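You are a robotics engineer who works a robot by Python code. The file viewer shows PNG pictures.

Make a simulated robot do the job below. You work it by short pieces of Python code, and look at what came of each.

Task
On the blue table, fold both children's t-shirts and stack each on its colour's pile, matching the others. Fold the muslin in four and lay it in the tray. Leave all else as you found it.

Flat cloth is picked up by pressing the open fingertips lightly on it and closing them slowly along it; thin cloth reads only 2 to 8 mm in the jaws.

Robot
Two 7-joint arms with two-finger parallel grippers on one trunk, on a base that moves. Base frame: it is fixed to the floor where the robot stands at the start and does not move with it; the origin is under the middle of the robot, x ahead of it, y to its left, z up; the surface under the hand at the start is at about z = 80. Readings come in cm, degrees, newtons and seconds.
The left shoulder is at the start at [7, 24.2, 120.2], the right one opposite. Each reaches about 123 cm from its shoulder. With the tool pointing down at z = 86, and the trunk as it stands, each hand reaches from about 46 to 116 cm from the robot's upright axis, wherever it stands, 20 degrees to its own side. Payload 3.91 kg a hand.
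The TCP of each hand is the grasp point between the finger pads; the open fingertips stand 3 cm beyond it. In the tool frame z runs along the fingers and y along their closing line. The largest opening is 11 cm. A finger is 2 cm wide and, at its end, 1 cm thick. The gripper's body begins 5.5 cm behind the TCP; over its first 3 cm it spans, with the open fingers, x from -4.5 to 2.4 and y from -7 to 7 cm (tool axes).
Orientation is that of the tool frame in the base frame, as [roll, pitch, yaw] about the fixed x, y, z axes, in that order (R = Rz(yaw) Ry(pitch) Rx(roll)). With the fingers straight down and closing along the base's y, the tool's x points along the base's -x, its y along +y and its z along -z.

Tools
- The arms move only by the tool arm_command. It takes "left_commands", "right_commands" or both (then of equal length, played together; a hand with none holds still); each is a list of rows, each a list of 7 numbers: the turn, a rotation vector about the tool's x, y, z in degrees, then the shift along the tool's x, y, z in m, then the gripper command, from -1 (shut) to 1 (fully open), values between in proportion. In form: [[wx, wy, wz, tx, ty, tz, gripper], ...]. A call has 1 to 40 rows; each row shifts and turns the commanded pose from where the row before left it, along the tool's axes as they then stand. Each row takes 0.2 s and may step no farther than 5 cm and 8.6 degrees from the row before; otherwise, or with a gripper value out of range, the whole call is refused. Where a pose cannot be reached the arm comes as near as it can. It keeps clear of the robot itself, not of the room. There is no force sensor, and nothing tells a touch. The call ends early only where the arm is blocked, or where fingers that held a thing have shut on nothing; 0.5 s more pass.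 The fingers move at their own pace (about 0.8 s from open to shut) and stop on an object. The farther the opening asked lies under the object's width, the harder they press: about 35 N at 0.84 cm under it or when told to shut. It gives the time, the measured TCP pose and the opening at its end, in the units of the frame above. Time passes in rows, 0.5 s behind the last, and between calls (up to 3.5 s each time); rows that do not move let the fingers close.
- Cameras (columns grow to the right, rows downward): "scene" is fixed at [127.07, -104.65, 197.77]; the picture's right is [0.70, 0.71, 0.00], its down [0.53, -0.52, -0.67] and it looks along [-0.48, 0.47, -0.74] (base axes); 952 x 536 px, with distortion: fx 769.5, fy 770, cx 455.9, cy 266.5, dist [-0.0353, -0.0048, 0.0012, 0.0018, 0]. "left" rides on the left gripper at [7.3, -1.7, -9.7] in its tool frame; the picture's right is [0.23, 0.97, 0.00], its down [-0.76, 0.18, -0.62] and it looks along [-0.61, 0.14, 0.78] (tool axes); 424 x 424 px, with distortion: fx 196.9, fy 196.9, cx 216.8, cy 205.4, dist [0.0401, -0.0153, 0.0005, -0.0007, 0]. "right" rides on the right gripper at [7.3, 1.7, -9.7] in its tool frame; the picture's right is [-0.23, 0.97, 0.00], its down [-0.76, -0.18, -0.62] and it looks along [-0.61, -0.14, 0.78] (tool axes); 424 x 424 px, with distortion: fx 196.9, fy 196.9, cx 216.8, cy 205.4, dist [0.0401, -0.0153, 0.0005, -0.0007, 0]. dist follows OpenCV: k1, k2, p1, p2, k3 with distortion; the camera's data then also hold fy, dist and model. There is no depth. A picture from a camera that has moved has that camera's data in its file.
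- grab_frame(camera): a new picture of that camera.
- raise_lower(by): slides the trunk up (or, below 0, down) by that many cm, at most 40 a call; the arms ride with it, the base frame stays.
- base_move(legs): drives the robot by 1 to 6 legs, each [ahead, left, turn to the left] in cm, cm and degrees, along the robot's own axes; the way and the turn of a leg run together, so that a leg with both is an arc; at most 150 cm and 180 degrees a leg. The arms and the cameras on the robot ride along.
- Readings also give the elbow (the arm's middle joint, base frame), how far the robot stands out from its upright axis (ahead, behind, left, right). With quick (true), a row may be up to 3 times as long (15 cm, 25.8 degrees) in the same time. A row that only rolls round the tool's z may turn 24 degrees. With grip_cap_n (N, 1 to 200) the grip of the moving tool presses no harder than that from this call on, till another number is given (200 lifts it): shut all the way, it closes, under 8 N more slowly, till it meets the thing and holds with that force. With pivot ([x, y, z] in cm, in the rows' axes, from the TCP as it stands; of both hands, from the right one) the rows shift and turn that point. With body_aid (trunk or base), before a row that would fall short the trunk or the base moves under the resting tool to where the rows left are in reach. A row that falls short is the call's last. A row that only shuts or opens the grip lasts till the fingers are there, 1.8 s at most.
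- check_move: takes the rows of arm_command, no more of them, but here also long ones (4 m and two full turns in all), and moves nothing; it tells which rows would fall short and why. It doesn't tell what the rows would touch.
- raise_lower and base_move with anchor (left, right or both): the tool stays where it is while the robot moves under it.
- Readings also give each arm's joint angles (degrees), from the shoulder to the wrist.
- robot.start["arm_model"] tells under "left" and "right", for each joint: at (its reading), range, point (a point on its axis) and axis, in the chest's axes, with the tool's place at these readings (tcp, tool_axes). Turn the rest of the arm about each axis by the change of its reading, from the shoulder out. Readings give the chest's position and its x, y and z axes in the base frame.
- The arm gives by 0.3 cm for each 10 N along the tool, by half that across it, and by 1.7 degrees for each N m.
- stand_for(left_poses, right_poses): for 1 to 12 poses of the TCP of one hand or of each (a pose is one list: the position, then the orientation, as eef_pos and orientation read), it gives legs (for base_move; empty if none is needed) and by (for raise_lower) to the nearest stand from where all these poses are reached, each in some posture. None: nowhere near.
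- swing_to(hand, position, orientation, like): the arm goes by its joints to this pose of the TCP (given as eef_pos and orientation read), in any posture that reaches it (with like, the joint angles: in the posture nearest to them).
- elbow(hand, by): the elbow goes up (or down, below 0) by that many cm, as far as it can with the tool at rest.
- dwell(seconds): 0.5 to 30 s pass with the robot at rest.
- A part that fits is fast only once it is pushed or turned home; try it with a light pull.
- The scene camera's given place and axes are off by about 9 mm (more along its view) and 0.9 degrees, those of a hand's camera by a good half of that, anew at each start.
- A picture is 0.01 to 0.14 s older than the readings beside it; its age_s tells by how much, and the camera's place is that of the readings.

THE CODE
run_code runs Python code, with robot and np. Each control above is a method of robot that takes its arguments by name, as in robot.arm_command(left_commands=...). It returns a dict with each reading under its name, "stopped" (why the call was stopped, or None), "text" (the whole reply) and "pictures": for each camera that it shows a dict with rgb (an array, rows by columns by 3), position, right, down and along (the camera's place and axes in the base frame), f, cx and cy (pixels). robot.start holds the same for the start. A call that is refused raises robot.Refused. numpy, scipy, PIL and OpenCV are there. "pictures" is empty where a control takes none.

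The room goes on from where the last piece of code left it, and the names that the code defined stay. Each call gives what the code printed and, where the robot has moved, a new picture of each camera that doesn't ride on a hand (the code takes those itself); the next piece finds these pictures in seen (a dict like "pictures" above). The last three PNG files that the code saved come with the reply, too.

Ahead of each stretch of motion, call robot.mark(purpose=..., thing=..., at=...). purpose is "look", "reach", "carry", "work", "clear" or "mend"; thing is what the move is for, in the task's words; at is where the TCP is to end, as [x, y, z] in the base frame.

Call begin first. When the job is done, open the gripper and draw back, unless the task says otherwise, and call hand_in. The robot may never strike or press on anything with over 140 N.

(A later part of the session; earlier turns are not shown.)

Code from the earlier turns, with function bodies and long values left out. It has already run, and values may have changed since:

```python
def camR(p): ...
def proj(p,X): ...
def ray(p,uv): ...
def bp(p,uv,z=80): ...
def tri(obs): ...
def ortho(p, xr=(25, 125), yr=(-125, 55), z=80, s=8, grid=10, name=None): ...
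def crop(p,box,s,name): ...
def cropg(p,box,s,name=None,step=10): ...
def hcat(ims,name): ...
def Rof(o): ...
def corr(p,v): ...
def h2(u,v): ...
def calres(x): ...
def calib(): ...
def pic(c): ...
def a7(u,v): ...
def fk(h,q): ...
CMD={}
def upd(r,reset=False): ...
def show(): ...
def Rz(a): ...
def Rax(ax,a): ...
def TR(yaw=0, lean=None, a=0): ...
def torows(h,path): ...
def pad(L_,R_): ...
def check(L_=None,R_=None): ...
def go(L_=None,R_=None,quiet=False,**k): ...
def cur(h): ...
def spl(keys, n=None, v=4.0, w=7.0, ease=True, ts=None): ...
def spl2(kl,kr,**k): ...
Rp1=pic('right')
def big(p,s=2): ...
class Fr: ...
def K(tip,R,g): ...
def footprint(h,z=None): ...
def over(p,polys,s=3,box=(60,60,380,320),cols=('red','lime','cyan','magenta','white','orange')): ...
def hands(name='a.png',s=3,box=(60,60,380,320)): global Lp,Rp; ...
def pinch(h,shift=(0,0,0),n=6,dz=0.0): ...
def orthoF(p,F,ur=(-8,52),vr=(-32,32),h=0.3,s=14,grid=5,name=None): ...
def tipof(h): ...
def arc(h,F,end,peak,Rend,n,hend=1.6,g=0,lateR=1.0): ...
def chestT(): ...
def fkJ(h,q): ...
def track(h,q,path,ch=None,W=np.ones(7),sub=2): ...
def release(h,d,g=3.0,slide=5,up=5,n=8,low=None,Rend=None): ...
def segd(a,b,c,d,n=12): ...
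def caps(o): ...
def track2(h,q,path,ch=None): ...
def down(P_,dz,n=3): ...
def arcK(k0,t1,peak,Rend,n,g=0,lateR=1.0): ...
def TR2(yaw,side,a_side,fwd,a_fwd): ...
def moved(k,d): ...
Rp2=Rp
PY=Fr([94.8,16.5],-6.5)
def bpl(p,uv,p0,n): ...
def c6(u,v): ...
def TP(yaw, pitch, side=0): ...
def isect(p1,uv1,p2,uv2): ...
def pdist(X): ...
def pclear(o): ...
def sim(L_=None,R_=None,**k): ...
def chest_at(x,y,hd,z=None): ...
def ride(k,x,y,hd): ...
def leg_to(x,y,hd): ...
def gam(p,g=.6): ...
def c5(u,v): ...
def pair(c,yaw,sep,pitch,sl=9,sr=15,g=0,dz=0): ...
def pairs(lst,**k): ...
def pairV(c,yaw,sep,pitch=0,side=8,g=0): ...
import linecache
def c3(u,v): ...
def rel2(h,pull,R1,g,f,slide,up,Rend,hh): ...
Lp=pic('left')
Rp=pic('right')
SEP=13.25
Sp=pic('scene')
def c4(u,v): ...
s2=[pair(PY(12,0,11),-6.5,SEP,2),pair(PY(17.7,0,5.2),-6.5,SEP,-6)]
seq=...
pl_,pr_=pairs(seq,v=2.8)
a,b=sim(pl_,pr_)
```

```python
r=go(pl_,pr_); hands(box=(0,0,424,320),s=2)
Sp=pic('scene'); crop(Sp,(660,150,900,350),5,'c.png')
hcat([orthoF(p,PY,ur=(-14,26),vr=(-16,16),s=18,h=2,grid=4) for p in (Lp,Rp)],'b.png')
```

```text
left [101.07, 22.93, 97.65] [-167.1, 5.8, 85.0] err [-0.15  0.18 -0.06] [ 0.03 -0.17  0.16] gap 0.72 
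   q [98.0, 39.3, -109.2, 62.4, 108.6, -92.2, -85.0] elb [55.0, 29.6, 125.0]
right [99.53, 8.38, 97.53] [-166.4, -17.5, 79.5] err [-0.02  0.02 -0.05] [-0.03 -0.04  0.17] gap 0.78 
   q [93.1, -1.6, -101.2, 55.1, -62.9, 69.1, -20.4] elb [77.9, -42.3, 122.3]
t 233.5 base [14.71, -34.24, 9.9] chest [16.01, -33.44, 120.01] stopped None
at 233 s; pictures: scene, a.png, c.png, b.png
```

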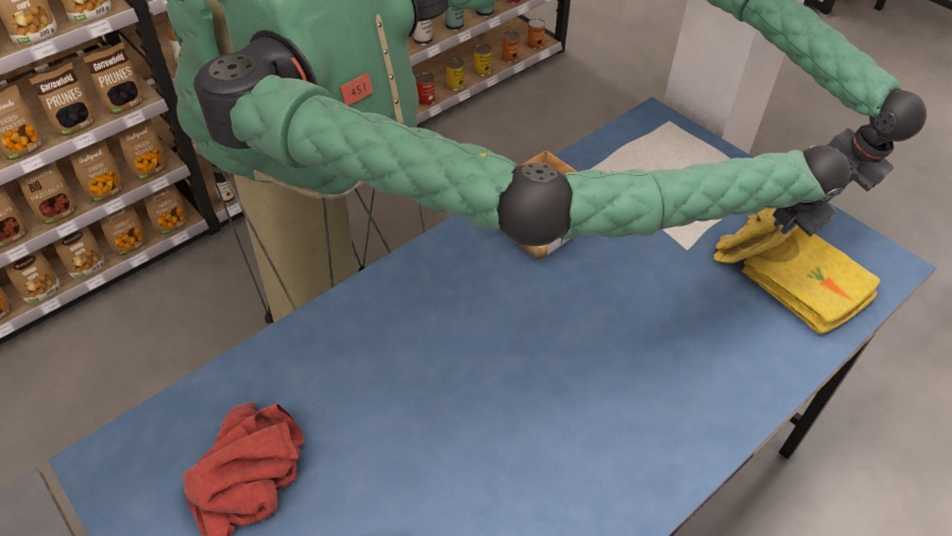

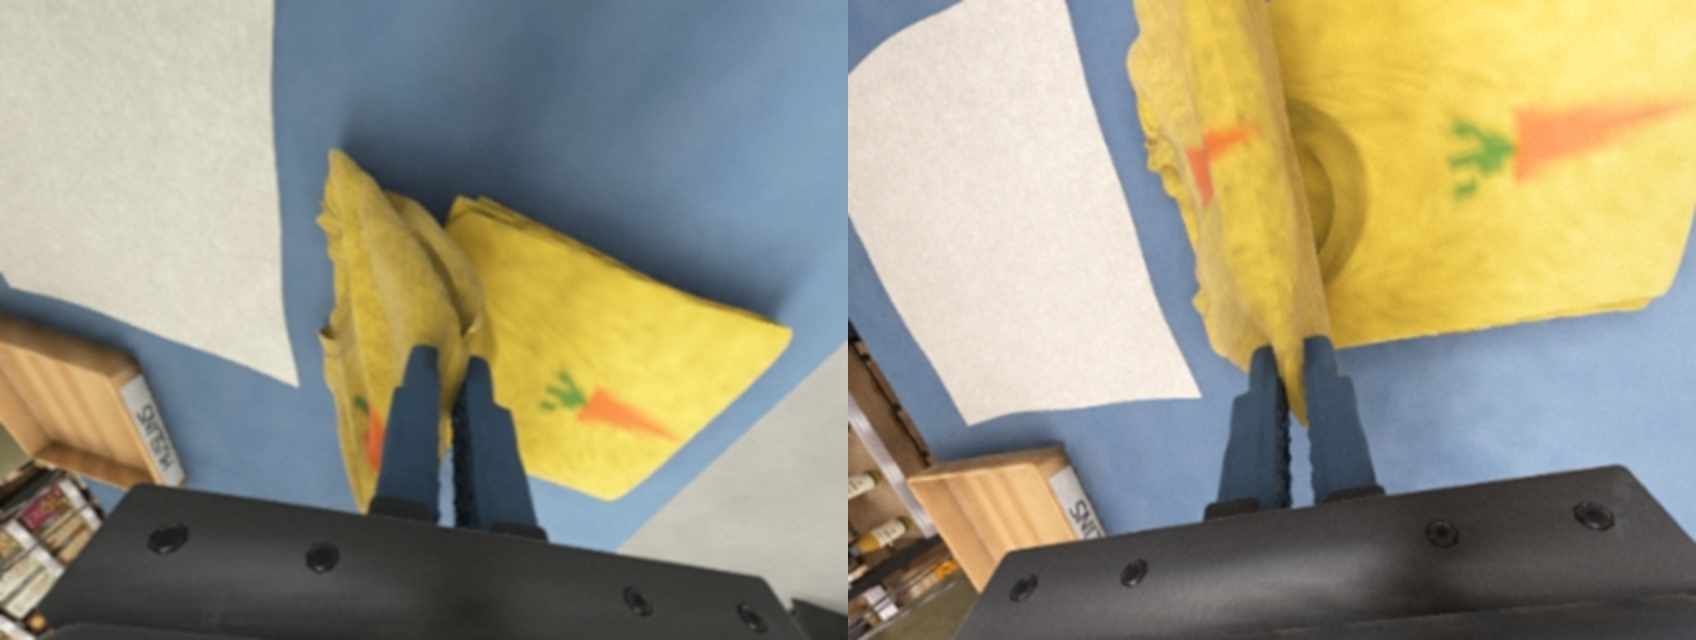

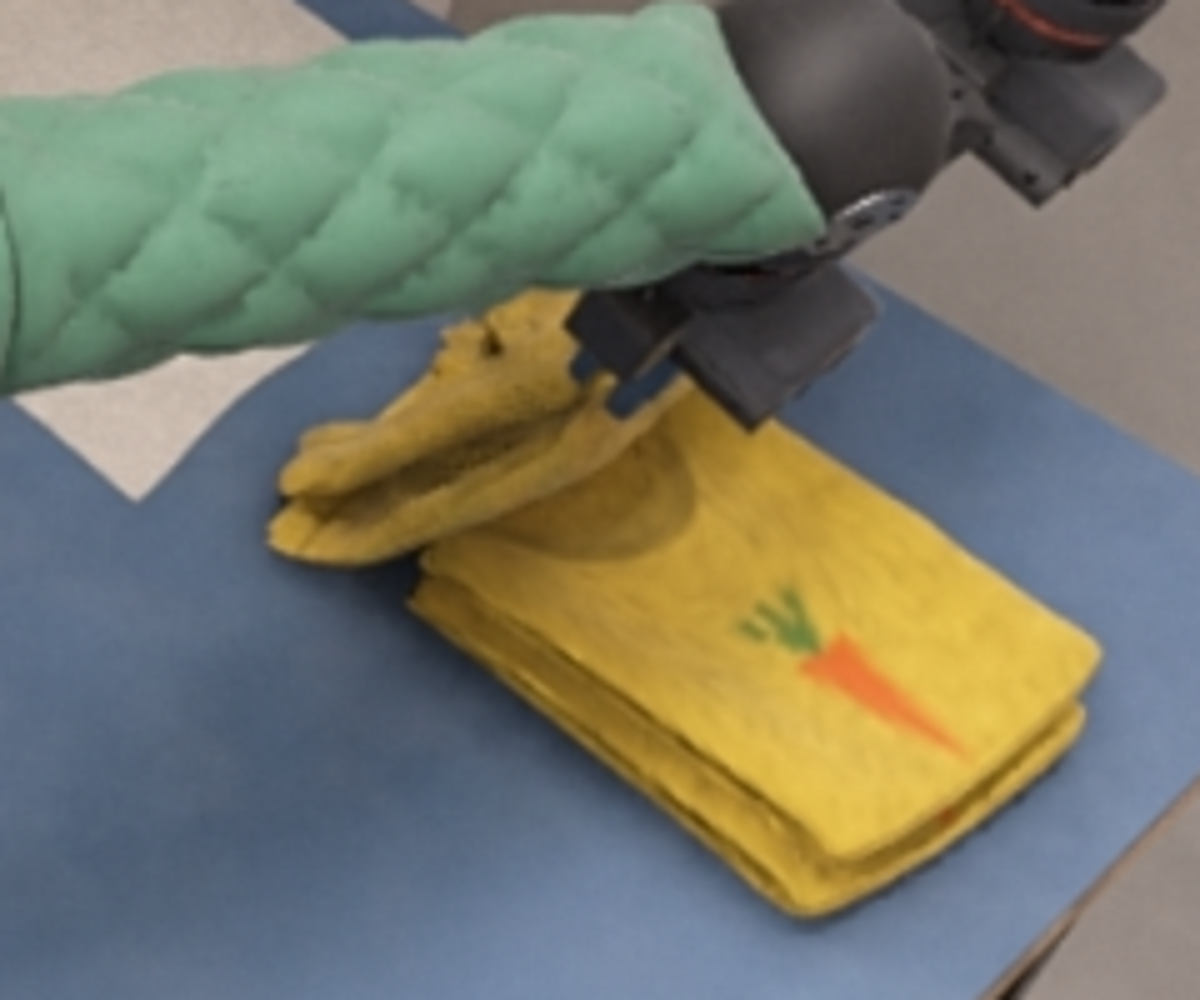

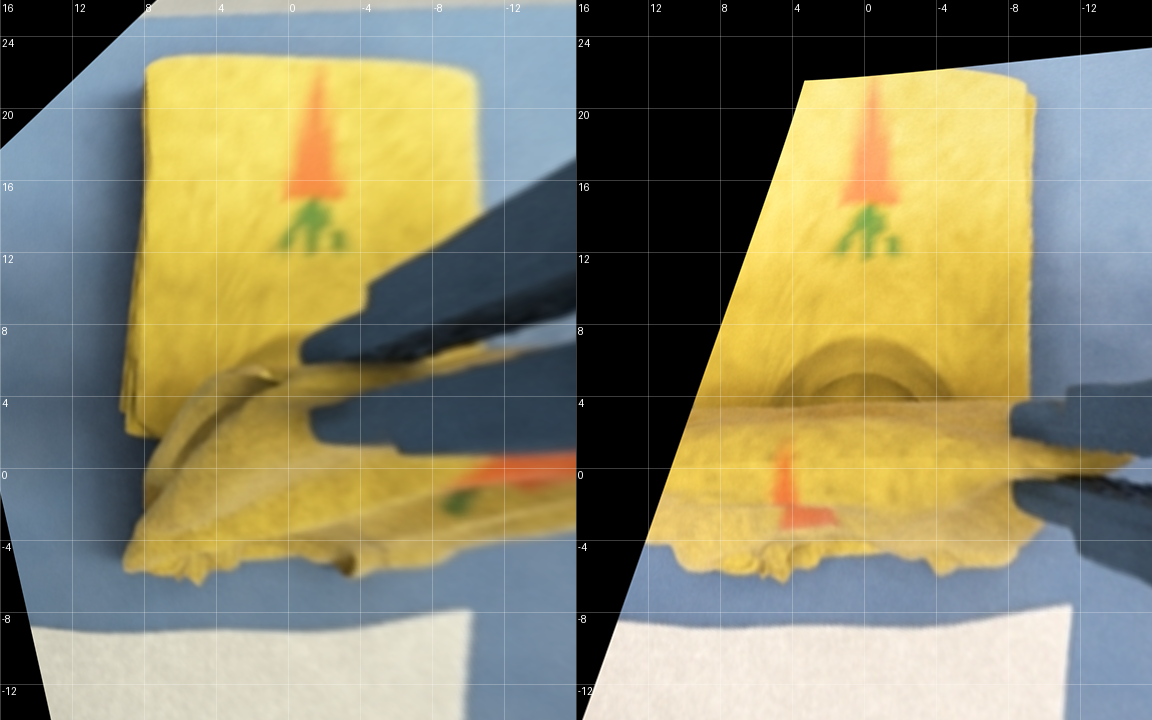

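```python
seq=[pair(PY(11.5,-.1,11.6),-6.5,SEP,6,8,16),pair(PY(16,-.2,8),-6.5,SEP,0),pair(PY(17.3,-.2,6.3),-6.5,SEP,-3)]
pl_,pr_=pairs(seq,v=2.2); a,b=sim(pl_,pr_)
r=go(pl_,pr_); hands(box=(0,0,424,320),s=2)
Sp=pic('scene'); crop(Sp,(700,170,920,350),5,'c.png')
hcat([orthoF(p,PY,ur=(-8,26),vr=(-14,14),s=20,h=5,grid=4) for p in (Lp,Rp,Sp)],'b.png')
```

```text
min clearance 3.1 (parts 2,4) at row 8
L elbow min z 116.8 at [ 62.8   21.55 116.84] end [ 62.8   21.55 116.84] miss 0.0 
   qmin [  88.   27. -109.   39.  109.  -92.  -98.] qmax [  97.   37. -104.   59.  110.  -77.  -87.] qend [  88.   27. -104.   39.  110.  -77.  -98.]
R elbow min z 116.1 at [ 74.95 -32.99 116.12] end [ 74.95 -32.99 116.12] miss 0.0 
   qmin [  87.  -11. -107.   29.  -71.   65.  -36.] qmax [  92.   -2. -101.   52.  -63.   70.  -22.] qend [  87.  -11. -107.   29.  -71.   65.  -36.]
pillar clearance 10.3 at row 0
left [112.41, 21.57, 89.26] [177.1, 9.3, 83.0] err [-0.21  0.16  0.  ] [-0.29  0.17 -0.05] gap 0.72 
   q [88.4, 29.7, -102.8, 43.1, 108.4, -76.9, -95.9] elb [61.2, 22.7, 117.9]
right [110.88, 7.07, 89.21] [176.9, -14.7, 84.5] err [-0.1   0.06  0.02] [-0.28  0.03  0.2 ] gap 0.78 
   q [88.2, -9.7, -106.9, 33.9, -71.8, 64.5, -33.1] elb [75.4, -35.3, 117.4]
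t 235.7 base [14.71, -34.24, 9.9] chest [16.07, -33.42, 120.05] stopped None
at 236 s; pictures: scene, a.png, c.png, b.png
```

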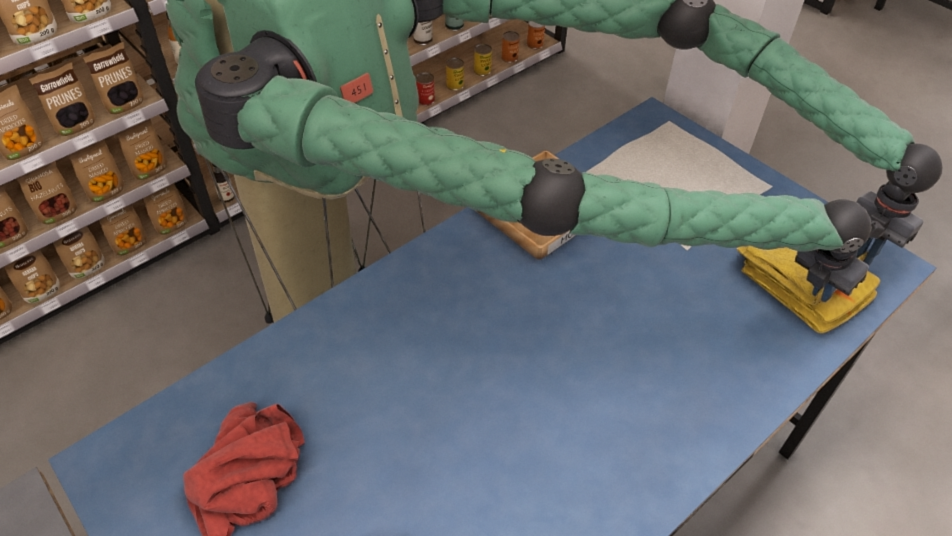

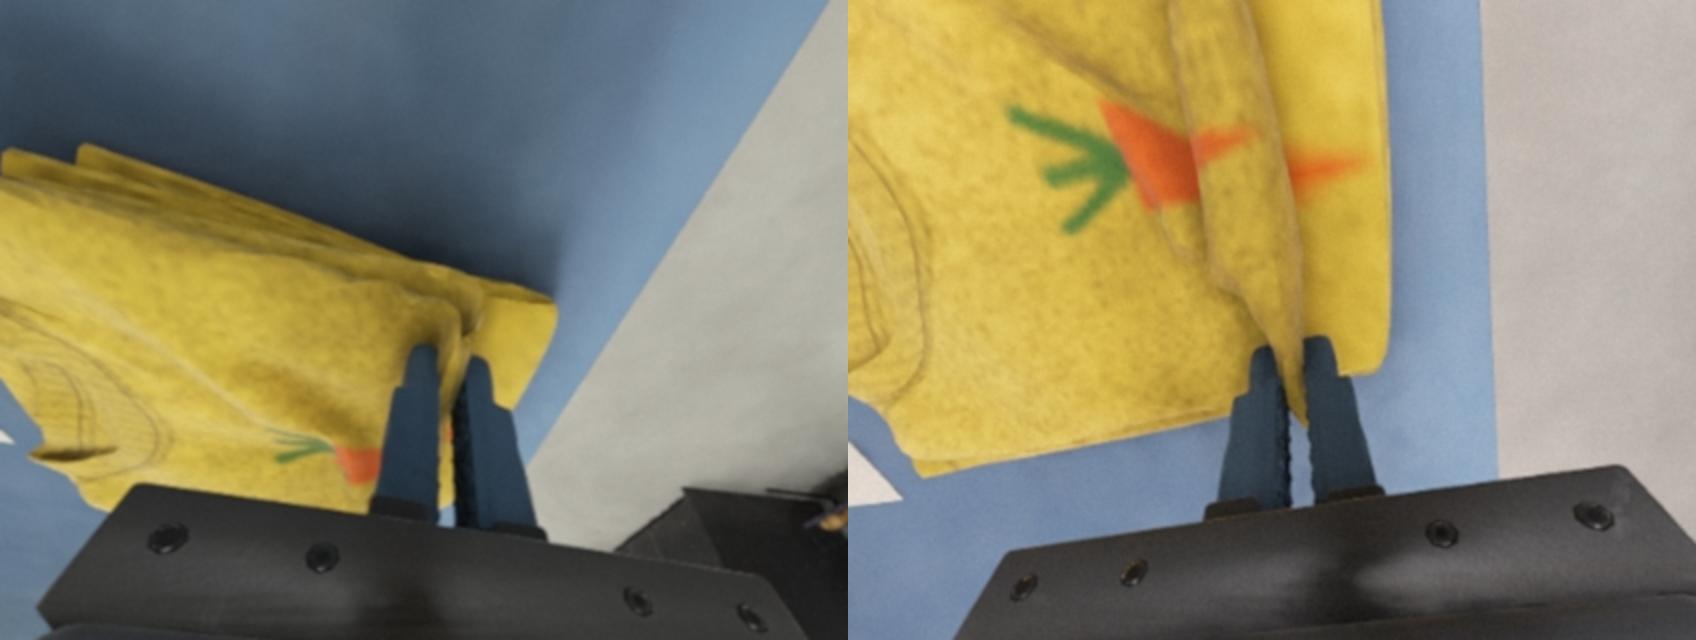

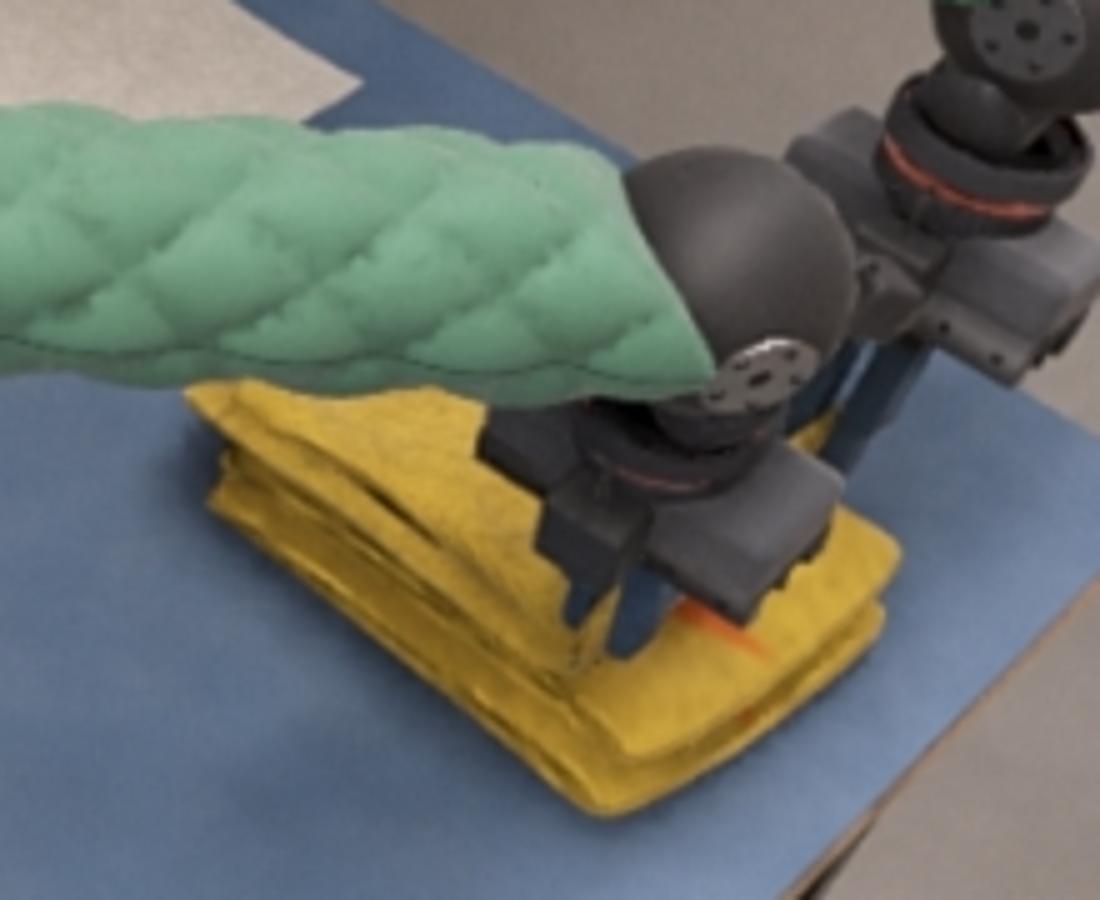

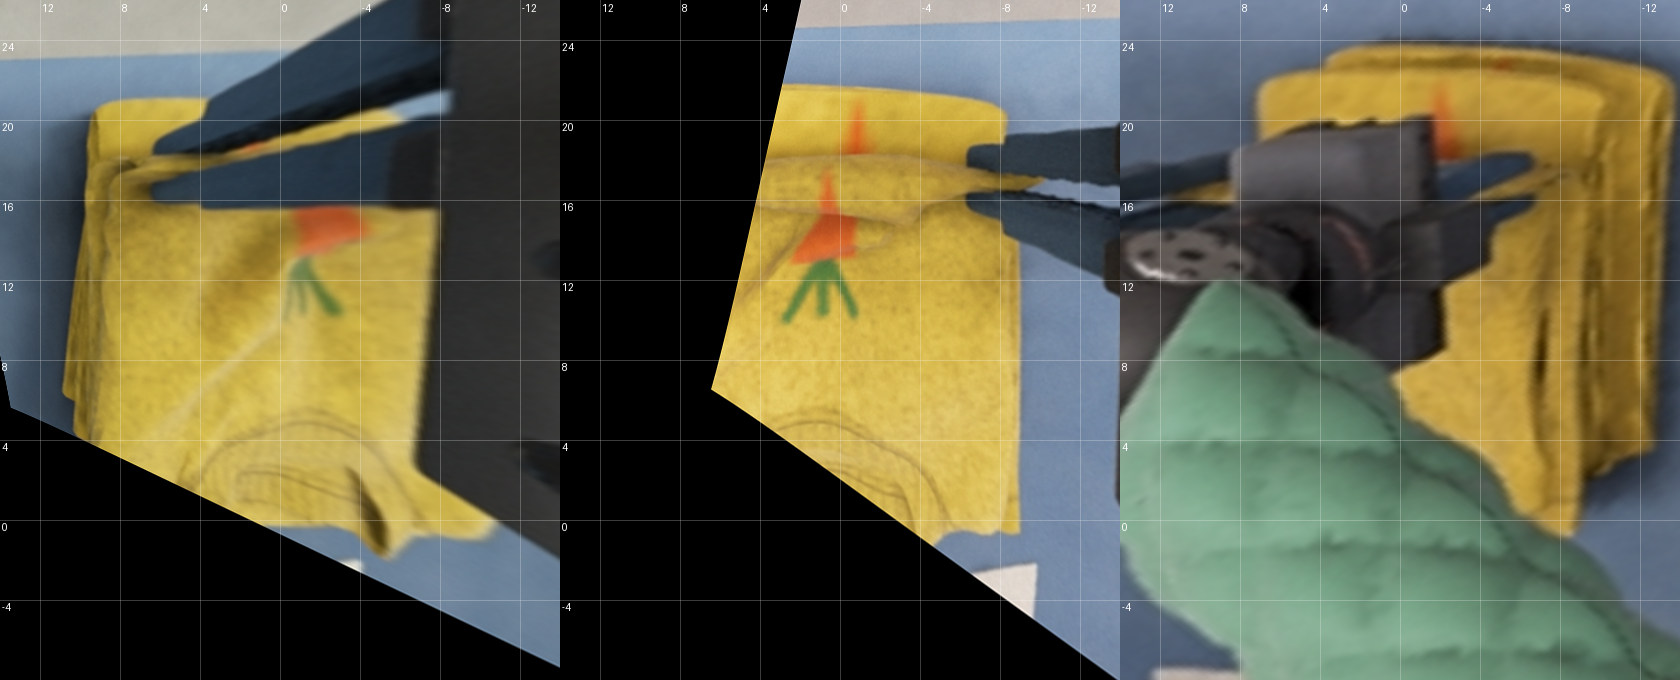

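```python
pl_,pr_=pairs([pair(PY(18.4,-.2,5.3),-6.5,SEP,-5)],n=3)
for x in (1.6,2.6,3.6,4.6,4.6):
    l,r_=pair(PY(18.4+(x-.8)/2,-.2,5.3),-6.5,SEP,-5,g=x); pl_.append(l); pr_.append(r_)
a,b=sim(pl_,pr_); check(pl_,pr_)
r=go(pl_,pr_); hands(box=(0,0,424,320),s=2)
Sp=pic('scene'); crop(Sp,(700,170,920,350),5,'c.png')
```

```text
min clearance 3.1 (parts 2,4) at row 2
L elbow min z 115.0 at [ 65.3   17.17 114.96] end [ 65.3   17.17 114.96] miss 0.0 
   qmin [  86.   22. -103.   28.  109.  -77. -103.] qmax [  87.   27. -102.   38.  109.  -75.  -98.] qend [  86.   22. -102.   28.  109.  -77. -103.]
R elbow min z 113.1 at [ 70.48 -25.67 113.09] end [ 70.48 -25.67 113.1 ] miss 0.0 
   qmin [  82.  -20. -107.    8.  -82.   64.  -48.] qmax [ 87. -11. -94.  29. -71.  68. -36.] qend [ 82. -20. -94.   8. -82.  68. -48.]
pillar clearance 17.4 at row 0
left 8 rows; max step 0.006 0.8
right 8 rows; max step 0.006 0.8
right hand would fall short: row 7 (row 7: the arm is stretched; short by 0.7 cm and 0.0 degrees; the last pose is in reach with the trunk moved by -5.0 cm; with body_aid the robot looks for a place from which the rows are in reach)
!! time: 238.7
left_eef_pos: [115.28, 21.23, 88.33]
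left_orientation: [175.2, 9.3, 82.7]
left_finger_gap: 4.6
left_joint angles: [86.5, 24.8, -101.1, 33.6, 108.7, -76.5, -100.6]
left_elbow: [63.6, 18.8, 116.3]
right_eef_pos: [113.22, 6.59, 88.11]
right_orientation: [175.1, -14.5, 85.0]
right_finger_gap: 4.52
right_joint angles: [75.4, -14.4, -57.7, 25.1, -122.9, 76.3, -40.1]
right_elbow: [72.5, -31.8, 109.1]
right hand out of reach, approached as far as the arm can: row 7 (row 7: the arm is stretched; short by 0.7 cm and 0.0 degrees)
left joints allow a turn about the tool's z of: [60.0, -280.0]
right joints allow a turn about the tool's z of: [0.0, -120.0]
trunk travel left (down, up): [-64.6, 29.4]
robot x, y, heading: [14.71, -34.24, 9.9]
stands out: [115.0, 27.0, 52.0, 32.0]
chest position: [16.01, -33.5, 120.07]
chest axes: [[0.9847, 0.1738, -0.0123], [-0.1739, 0.9848, -0.0035], [0.0116, 0.0056, 0.9999]]
left [115.28, 21.23, 88.33] [175.2, 9.3, 82.7] err [-0.21  0.15  0.08] [-0.3   0.3  -0.05] gap 4.6 
   q [86.5, 24.8, -101.1, 33.6, 108.7, -76.5, -100.6] elb [63.6, 18.8, 116.3]
right [113.22, 6.59, 88.11] [175.1, -14.5, 85.0] err [-0.64 -0.09 -0.08] [-0.42  0.3   0.23] gap 4.52 
   q [75.4, -14.4, -57.7, 25.1, -122.9, 76.3, -40.1] elb [72.5, -31.8, 109.1]
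t 238.7 base [14.71, -34.24, 9.9] chest [16.01, -33.5, 120.07] stopped None
at 241 s; pictures: scene, a.png, c.png
```

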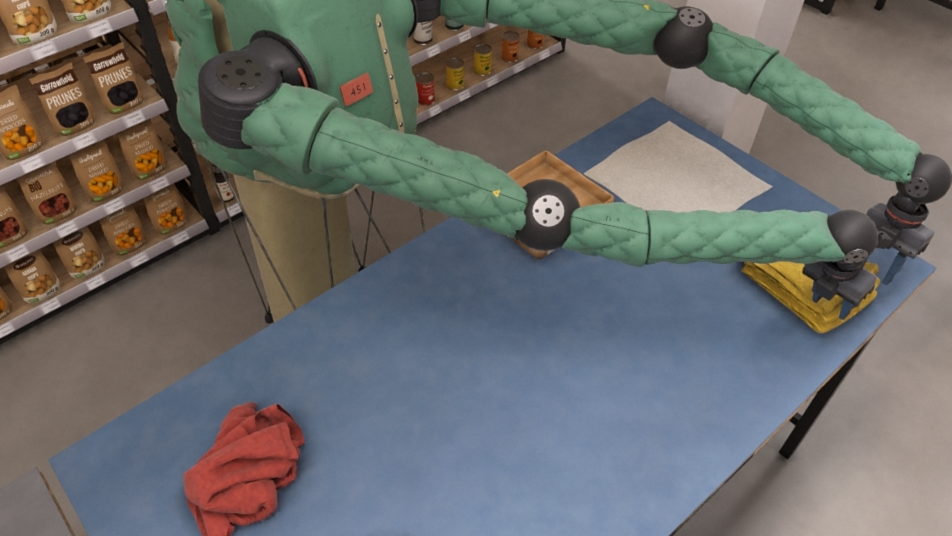

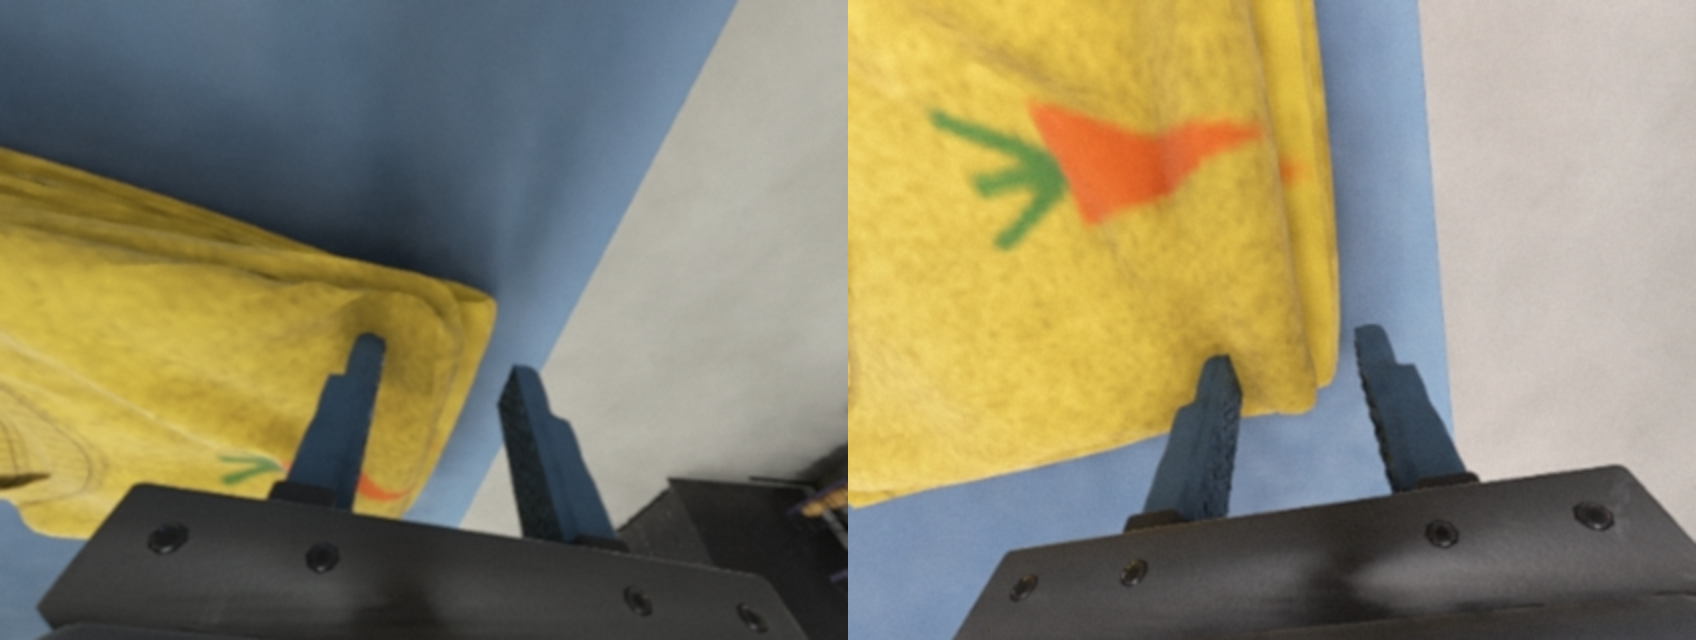

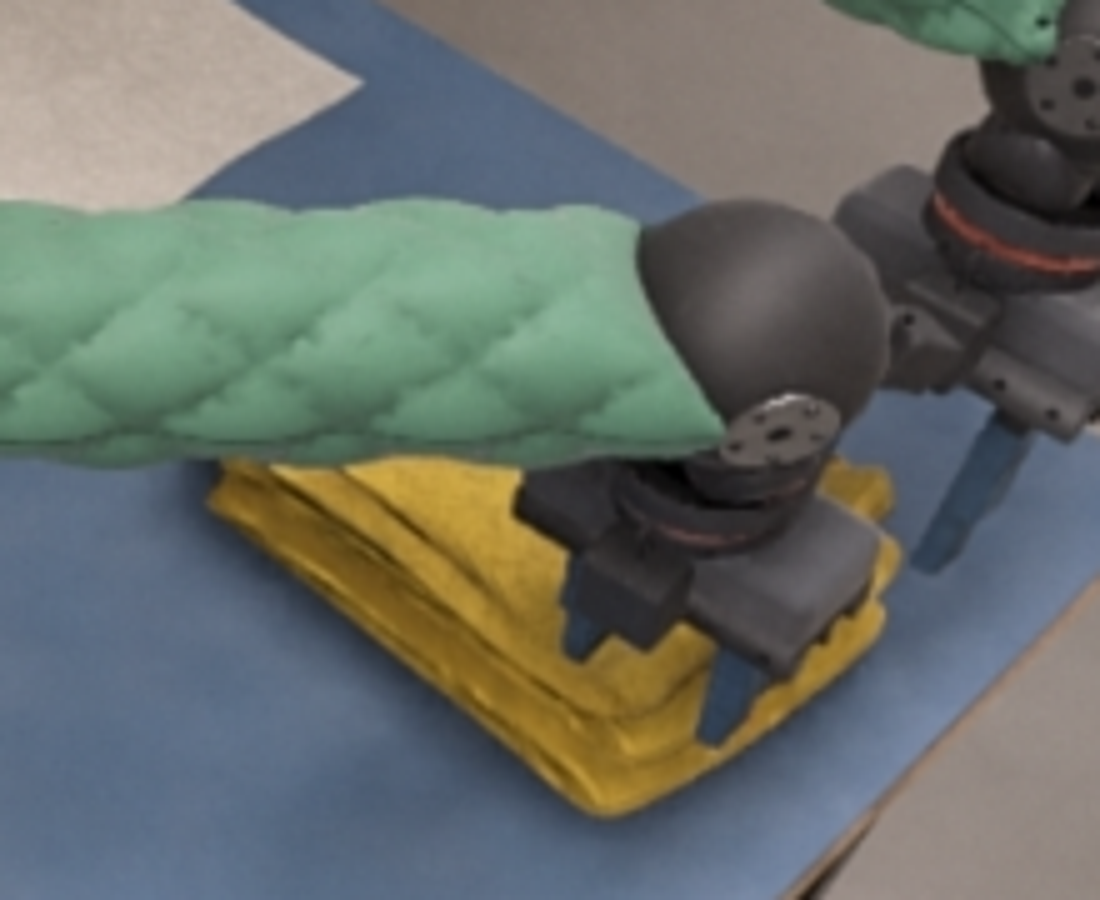

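```python
tl=tipof('left');tr_=tipof('right')
kl=[cur('left'),K(tl+[-.2,0,3],CMD['left'][1],4.6),K(tl+[-4,-3,10],TP(-6.5,-5,9),4.6),K(PY(6,-4,20),TP(0,-5,9),4.6)]
kr=[cur('right'),K(tr_+[-.3,0,3],CMD['right'][1],4.6),K(tr_+[-4,-5,10],TP(-6.5,-5,-15),4.6),K(PY(6,-25,20),TP(0,-5,-15),4.6)]
pl_,pr_=spl2(kl,kr,v=3.2); a,b=sim(pl_,pr_); check(pl_,pr_)
robot.mark(purpose='clear',thing='yellow t-shirt (hands off the pile)',at=list(pl_[-1][0]))
r=go(pl_,pr_); hands(box=(0,0,424,320),s=2)
Sp=pic('scene'); crop(Sp,(700,170,920,350),5,'c.png')
hcat([orthoF(p,PY,ur=(-8,26),vr=(-14,14),s=20,h=5.5,grid=4) for p in (Lp,Rp,Sp)],'b.png')
```

```text
min clearance 3.3 (parts 2,4) at row 0
L elbow min z 115.3 at [ 65.13  17.35 115.26] end [ 51.91  33.29 126.02] miss 0.0 
   qmin [  86.   22. -104.   28.  104.  -79. -103.] qmax [ 100.   44. -101.   80.  109.  -76.  -66.] qend [ 100.   44. -104.   80.  104.  -76.  -66.]
R elbow min z 105.0 at [ 77.94 -58.48 105.  ] end [ 77.94 -58.48 105.  ] miss 0.0 
   qmin [  71.  -16.  -64.   18. -115.   74.  -43.] qmax [  78.   16.  -61.   86. -111.   95.  -19.] qend [  71.   16.  -61.   86. -111.   95.  -19.]
pillar clearance 6.5 at row 11
left 12 rows; max step 0.027 1.2
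right 12 rows; max step 0.033 1.1
every row is in reach
left [100.04, 12.22, 102.8] [174.5, 8.9, 89.1] err [-0.01 -0.1  -0.15] [ 0.06 -0.43 -0.04] gap 4.58 
   q [102.4, 44.8, -106.8, 82.5, 105.2, -74.2, -65.8] elb [50.6, 33.0, 127.8]
right [97.37, -9.79, 102.67] [174.3, -15.1, 91.2] err [-0.31  0.   -0.22] [ 0.17 -0.5  -0.27] gap 4.58 
   q [67.1, 13.1, -54.8, 87.7, -117.0, 99.8, -19.5] elb [76.6, -57.3, 101.3]
t 249.2 base [14.71, -34.24, 9.9] chest [15.93, -33.63, 119.96] stopped None
at 249 s; pictures: scene, a.png, c.png, b.png
```

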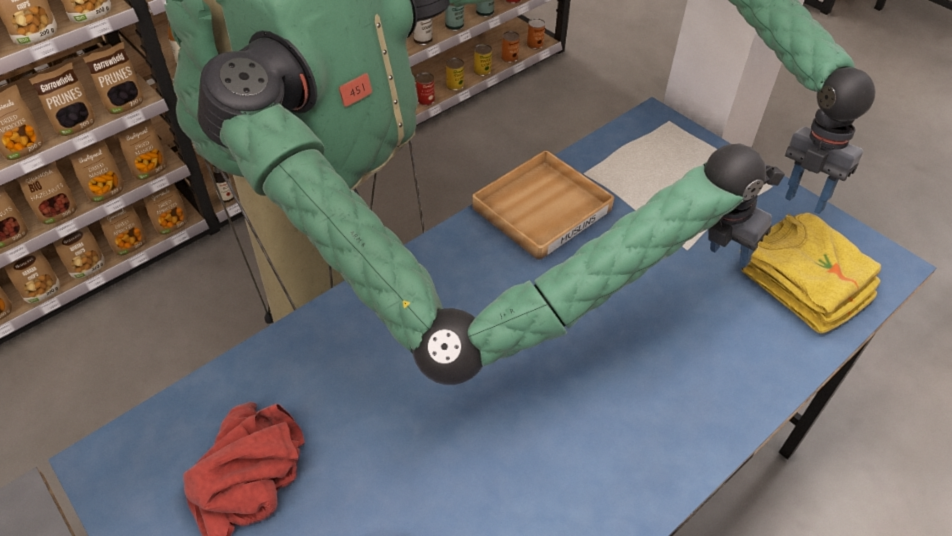

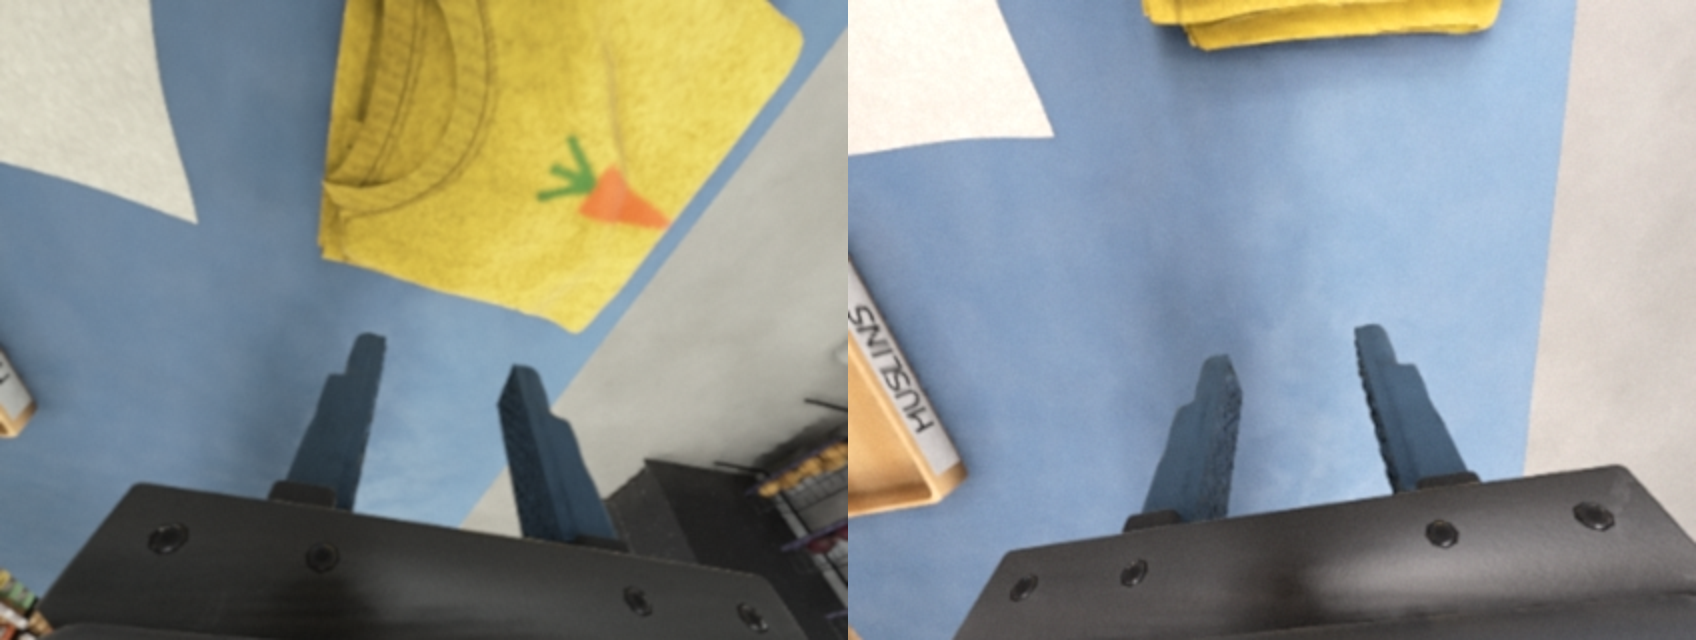

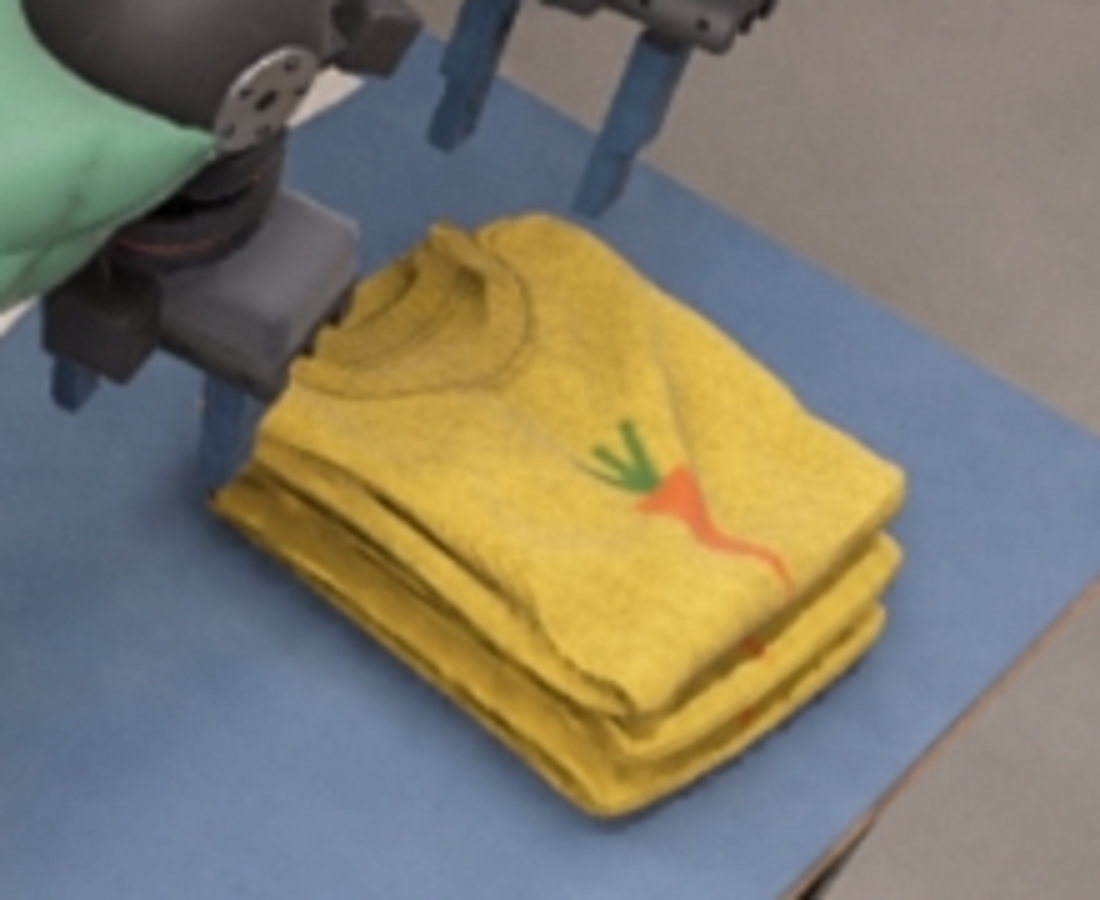

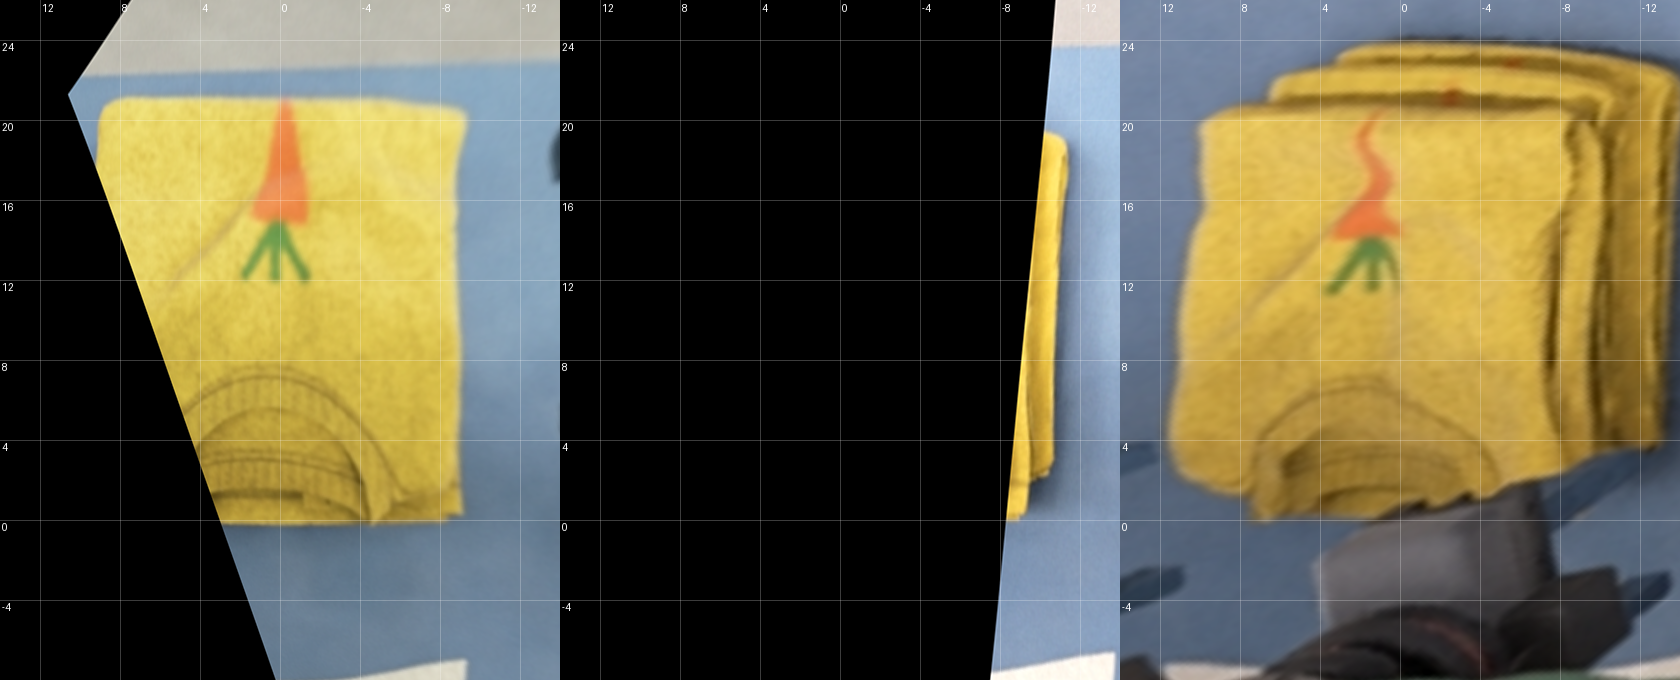

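```python
def gam(p,g=.6):
    q=dict(p); q['rgb']=(255*(p['rgb']/255.)**g).astype(np.uint8); return q
cropg(gam(Sp,.7),(170,390,320,536),8,name='a.png',step=20)
hcat([big(gam(Rp1,.7),2),big(gam(Rp2,.7),2)],'b.png')
print(Rp1['position'],Rp2['position'])
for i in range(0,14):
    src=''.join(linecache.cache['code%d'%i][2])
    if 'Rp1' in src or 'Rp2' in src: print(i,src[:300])
```

```text
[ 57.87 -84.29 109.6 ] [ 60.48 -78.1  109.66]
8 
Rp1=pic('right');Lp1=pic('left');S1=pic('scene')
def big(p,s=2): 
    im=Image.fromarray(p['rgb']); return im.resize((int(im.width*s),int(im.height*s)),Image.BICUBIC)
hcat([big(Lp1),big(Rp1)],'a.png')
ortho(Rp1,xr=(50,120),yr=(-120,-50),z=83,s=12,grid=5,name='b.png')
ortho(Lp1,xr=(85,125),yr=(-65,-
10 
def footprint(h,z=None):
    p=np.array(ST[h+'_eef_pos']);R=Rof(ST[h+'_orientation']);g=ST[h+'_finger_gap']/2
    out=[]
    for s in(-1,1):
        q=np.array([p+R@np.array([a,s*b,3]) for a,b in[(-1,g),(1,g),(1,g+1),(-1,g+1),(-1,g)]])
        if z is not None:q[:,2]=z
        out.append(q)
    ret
at 249 s; pictures: a.png, b.png
```

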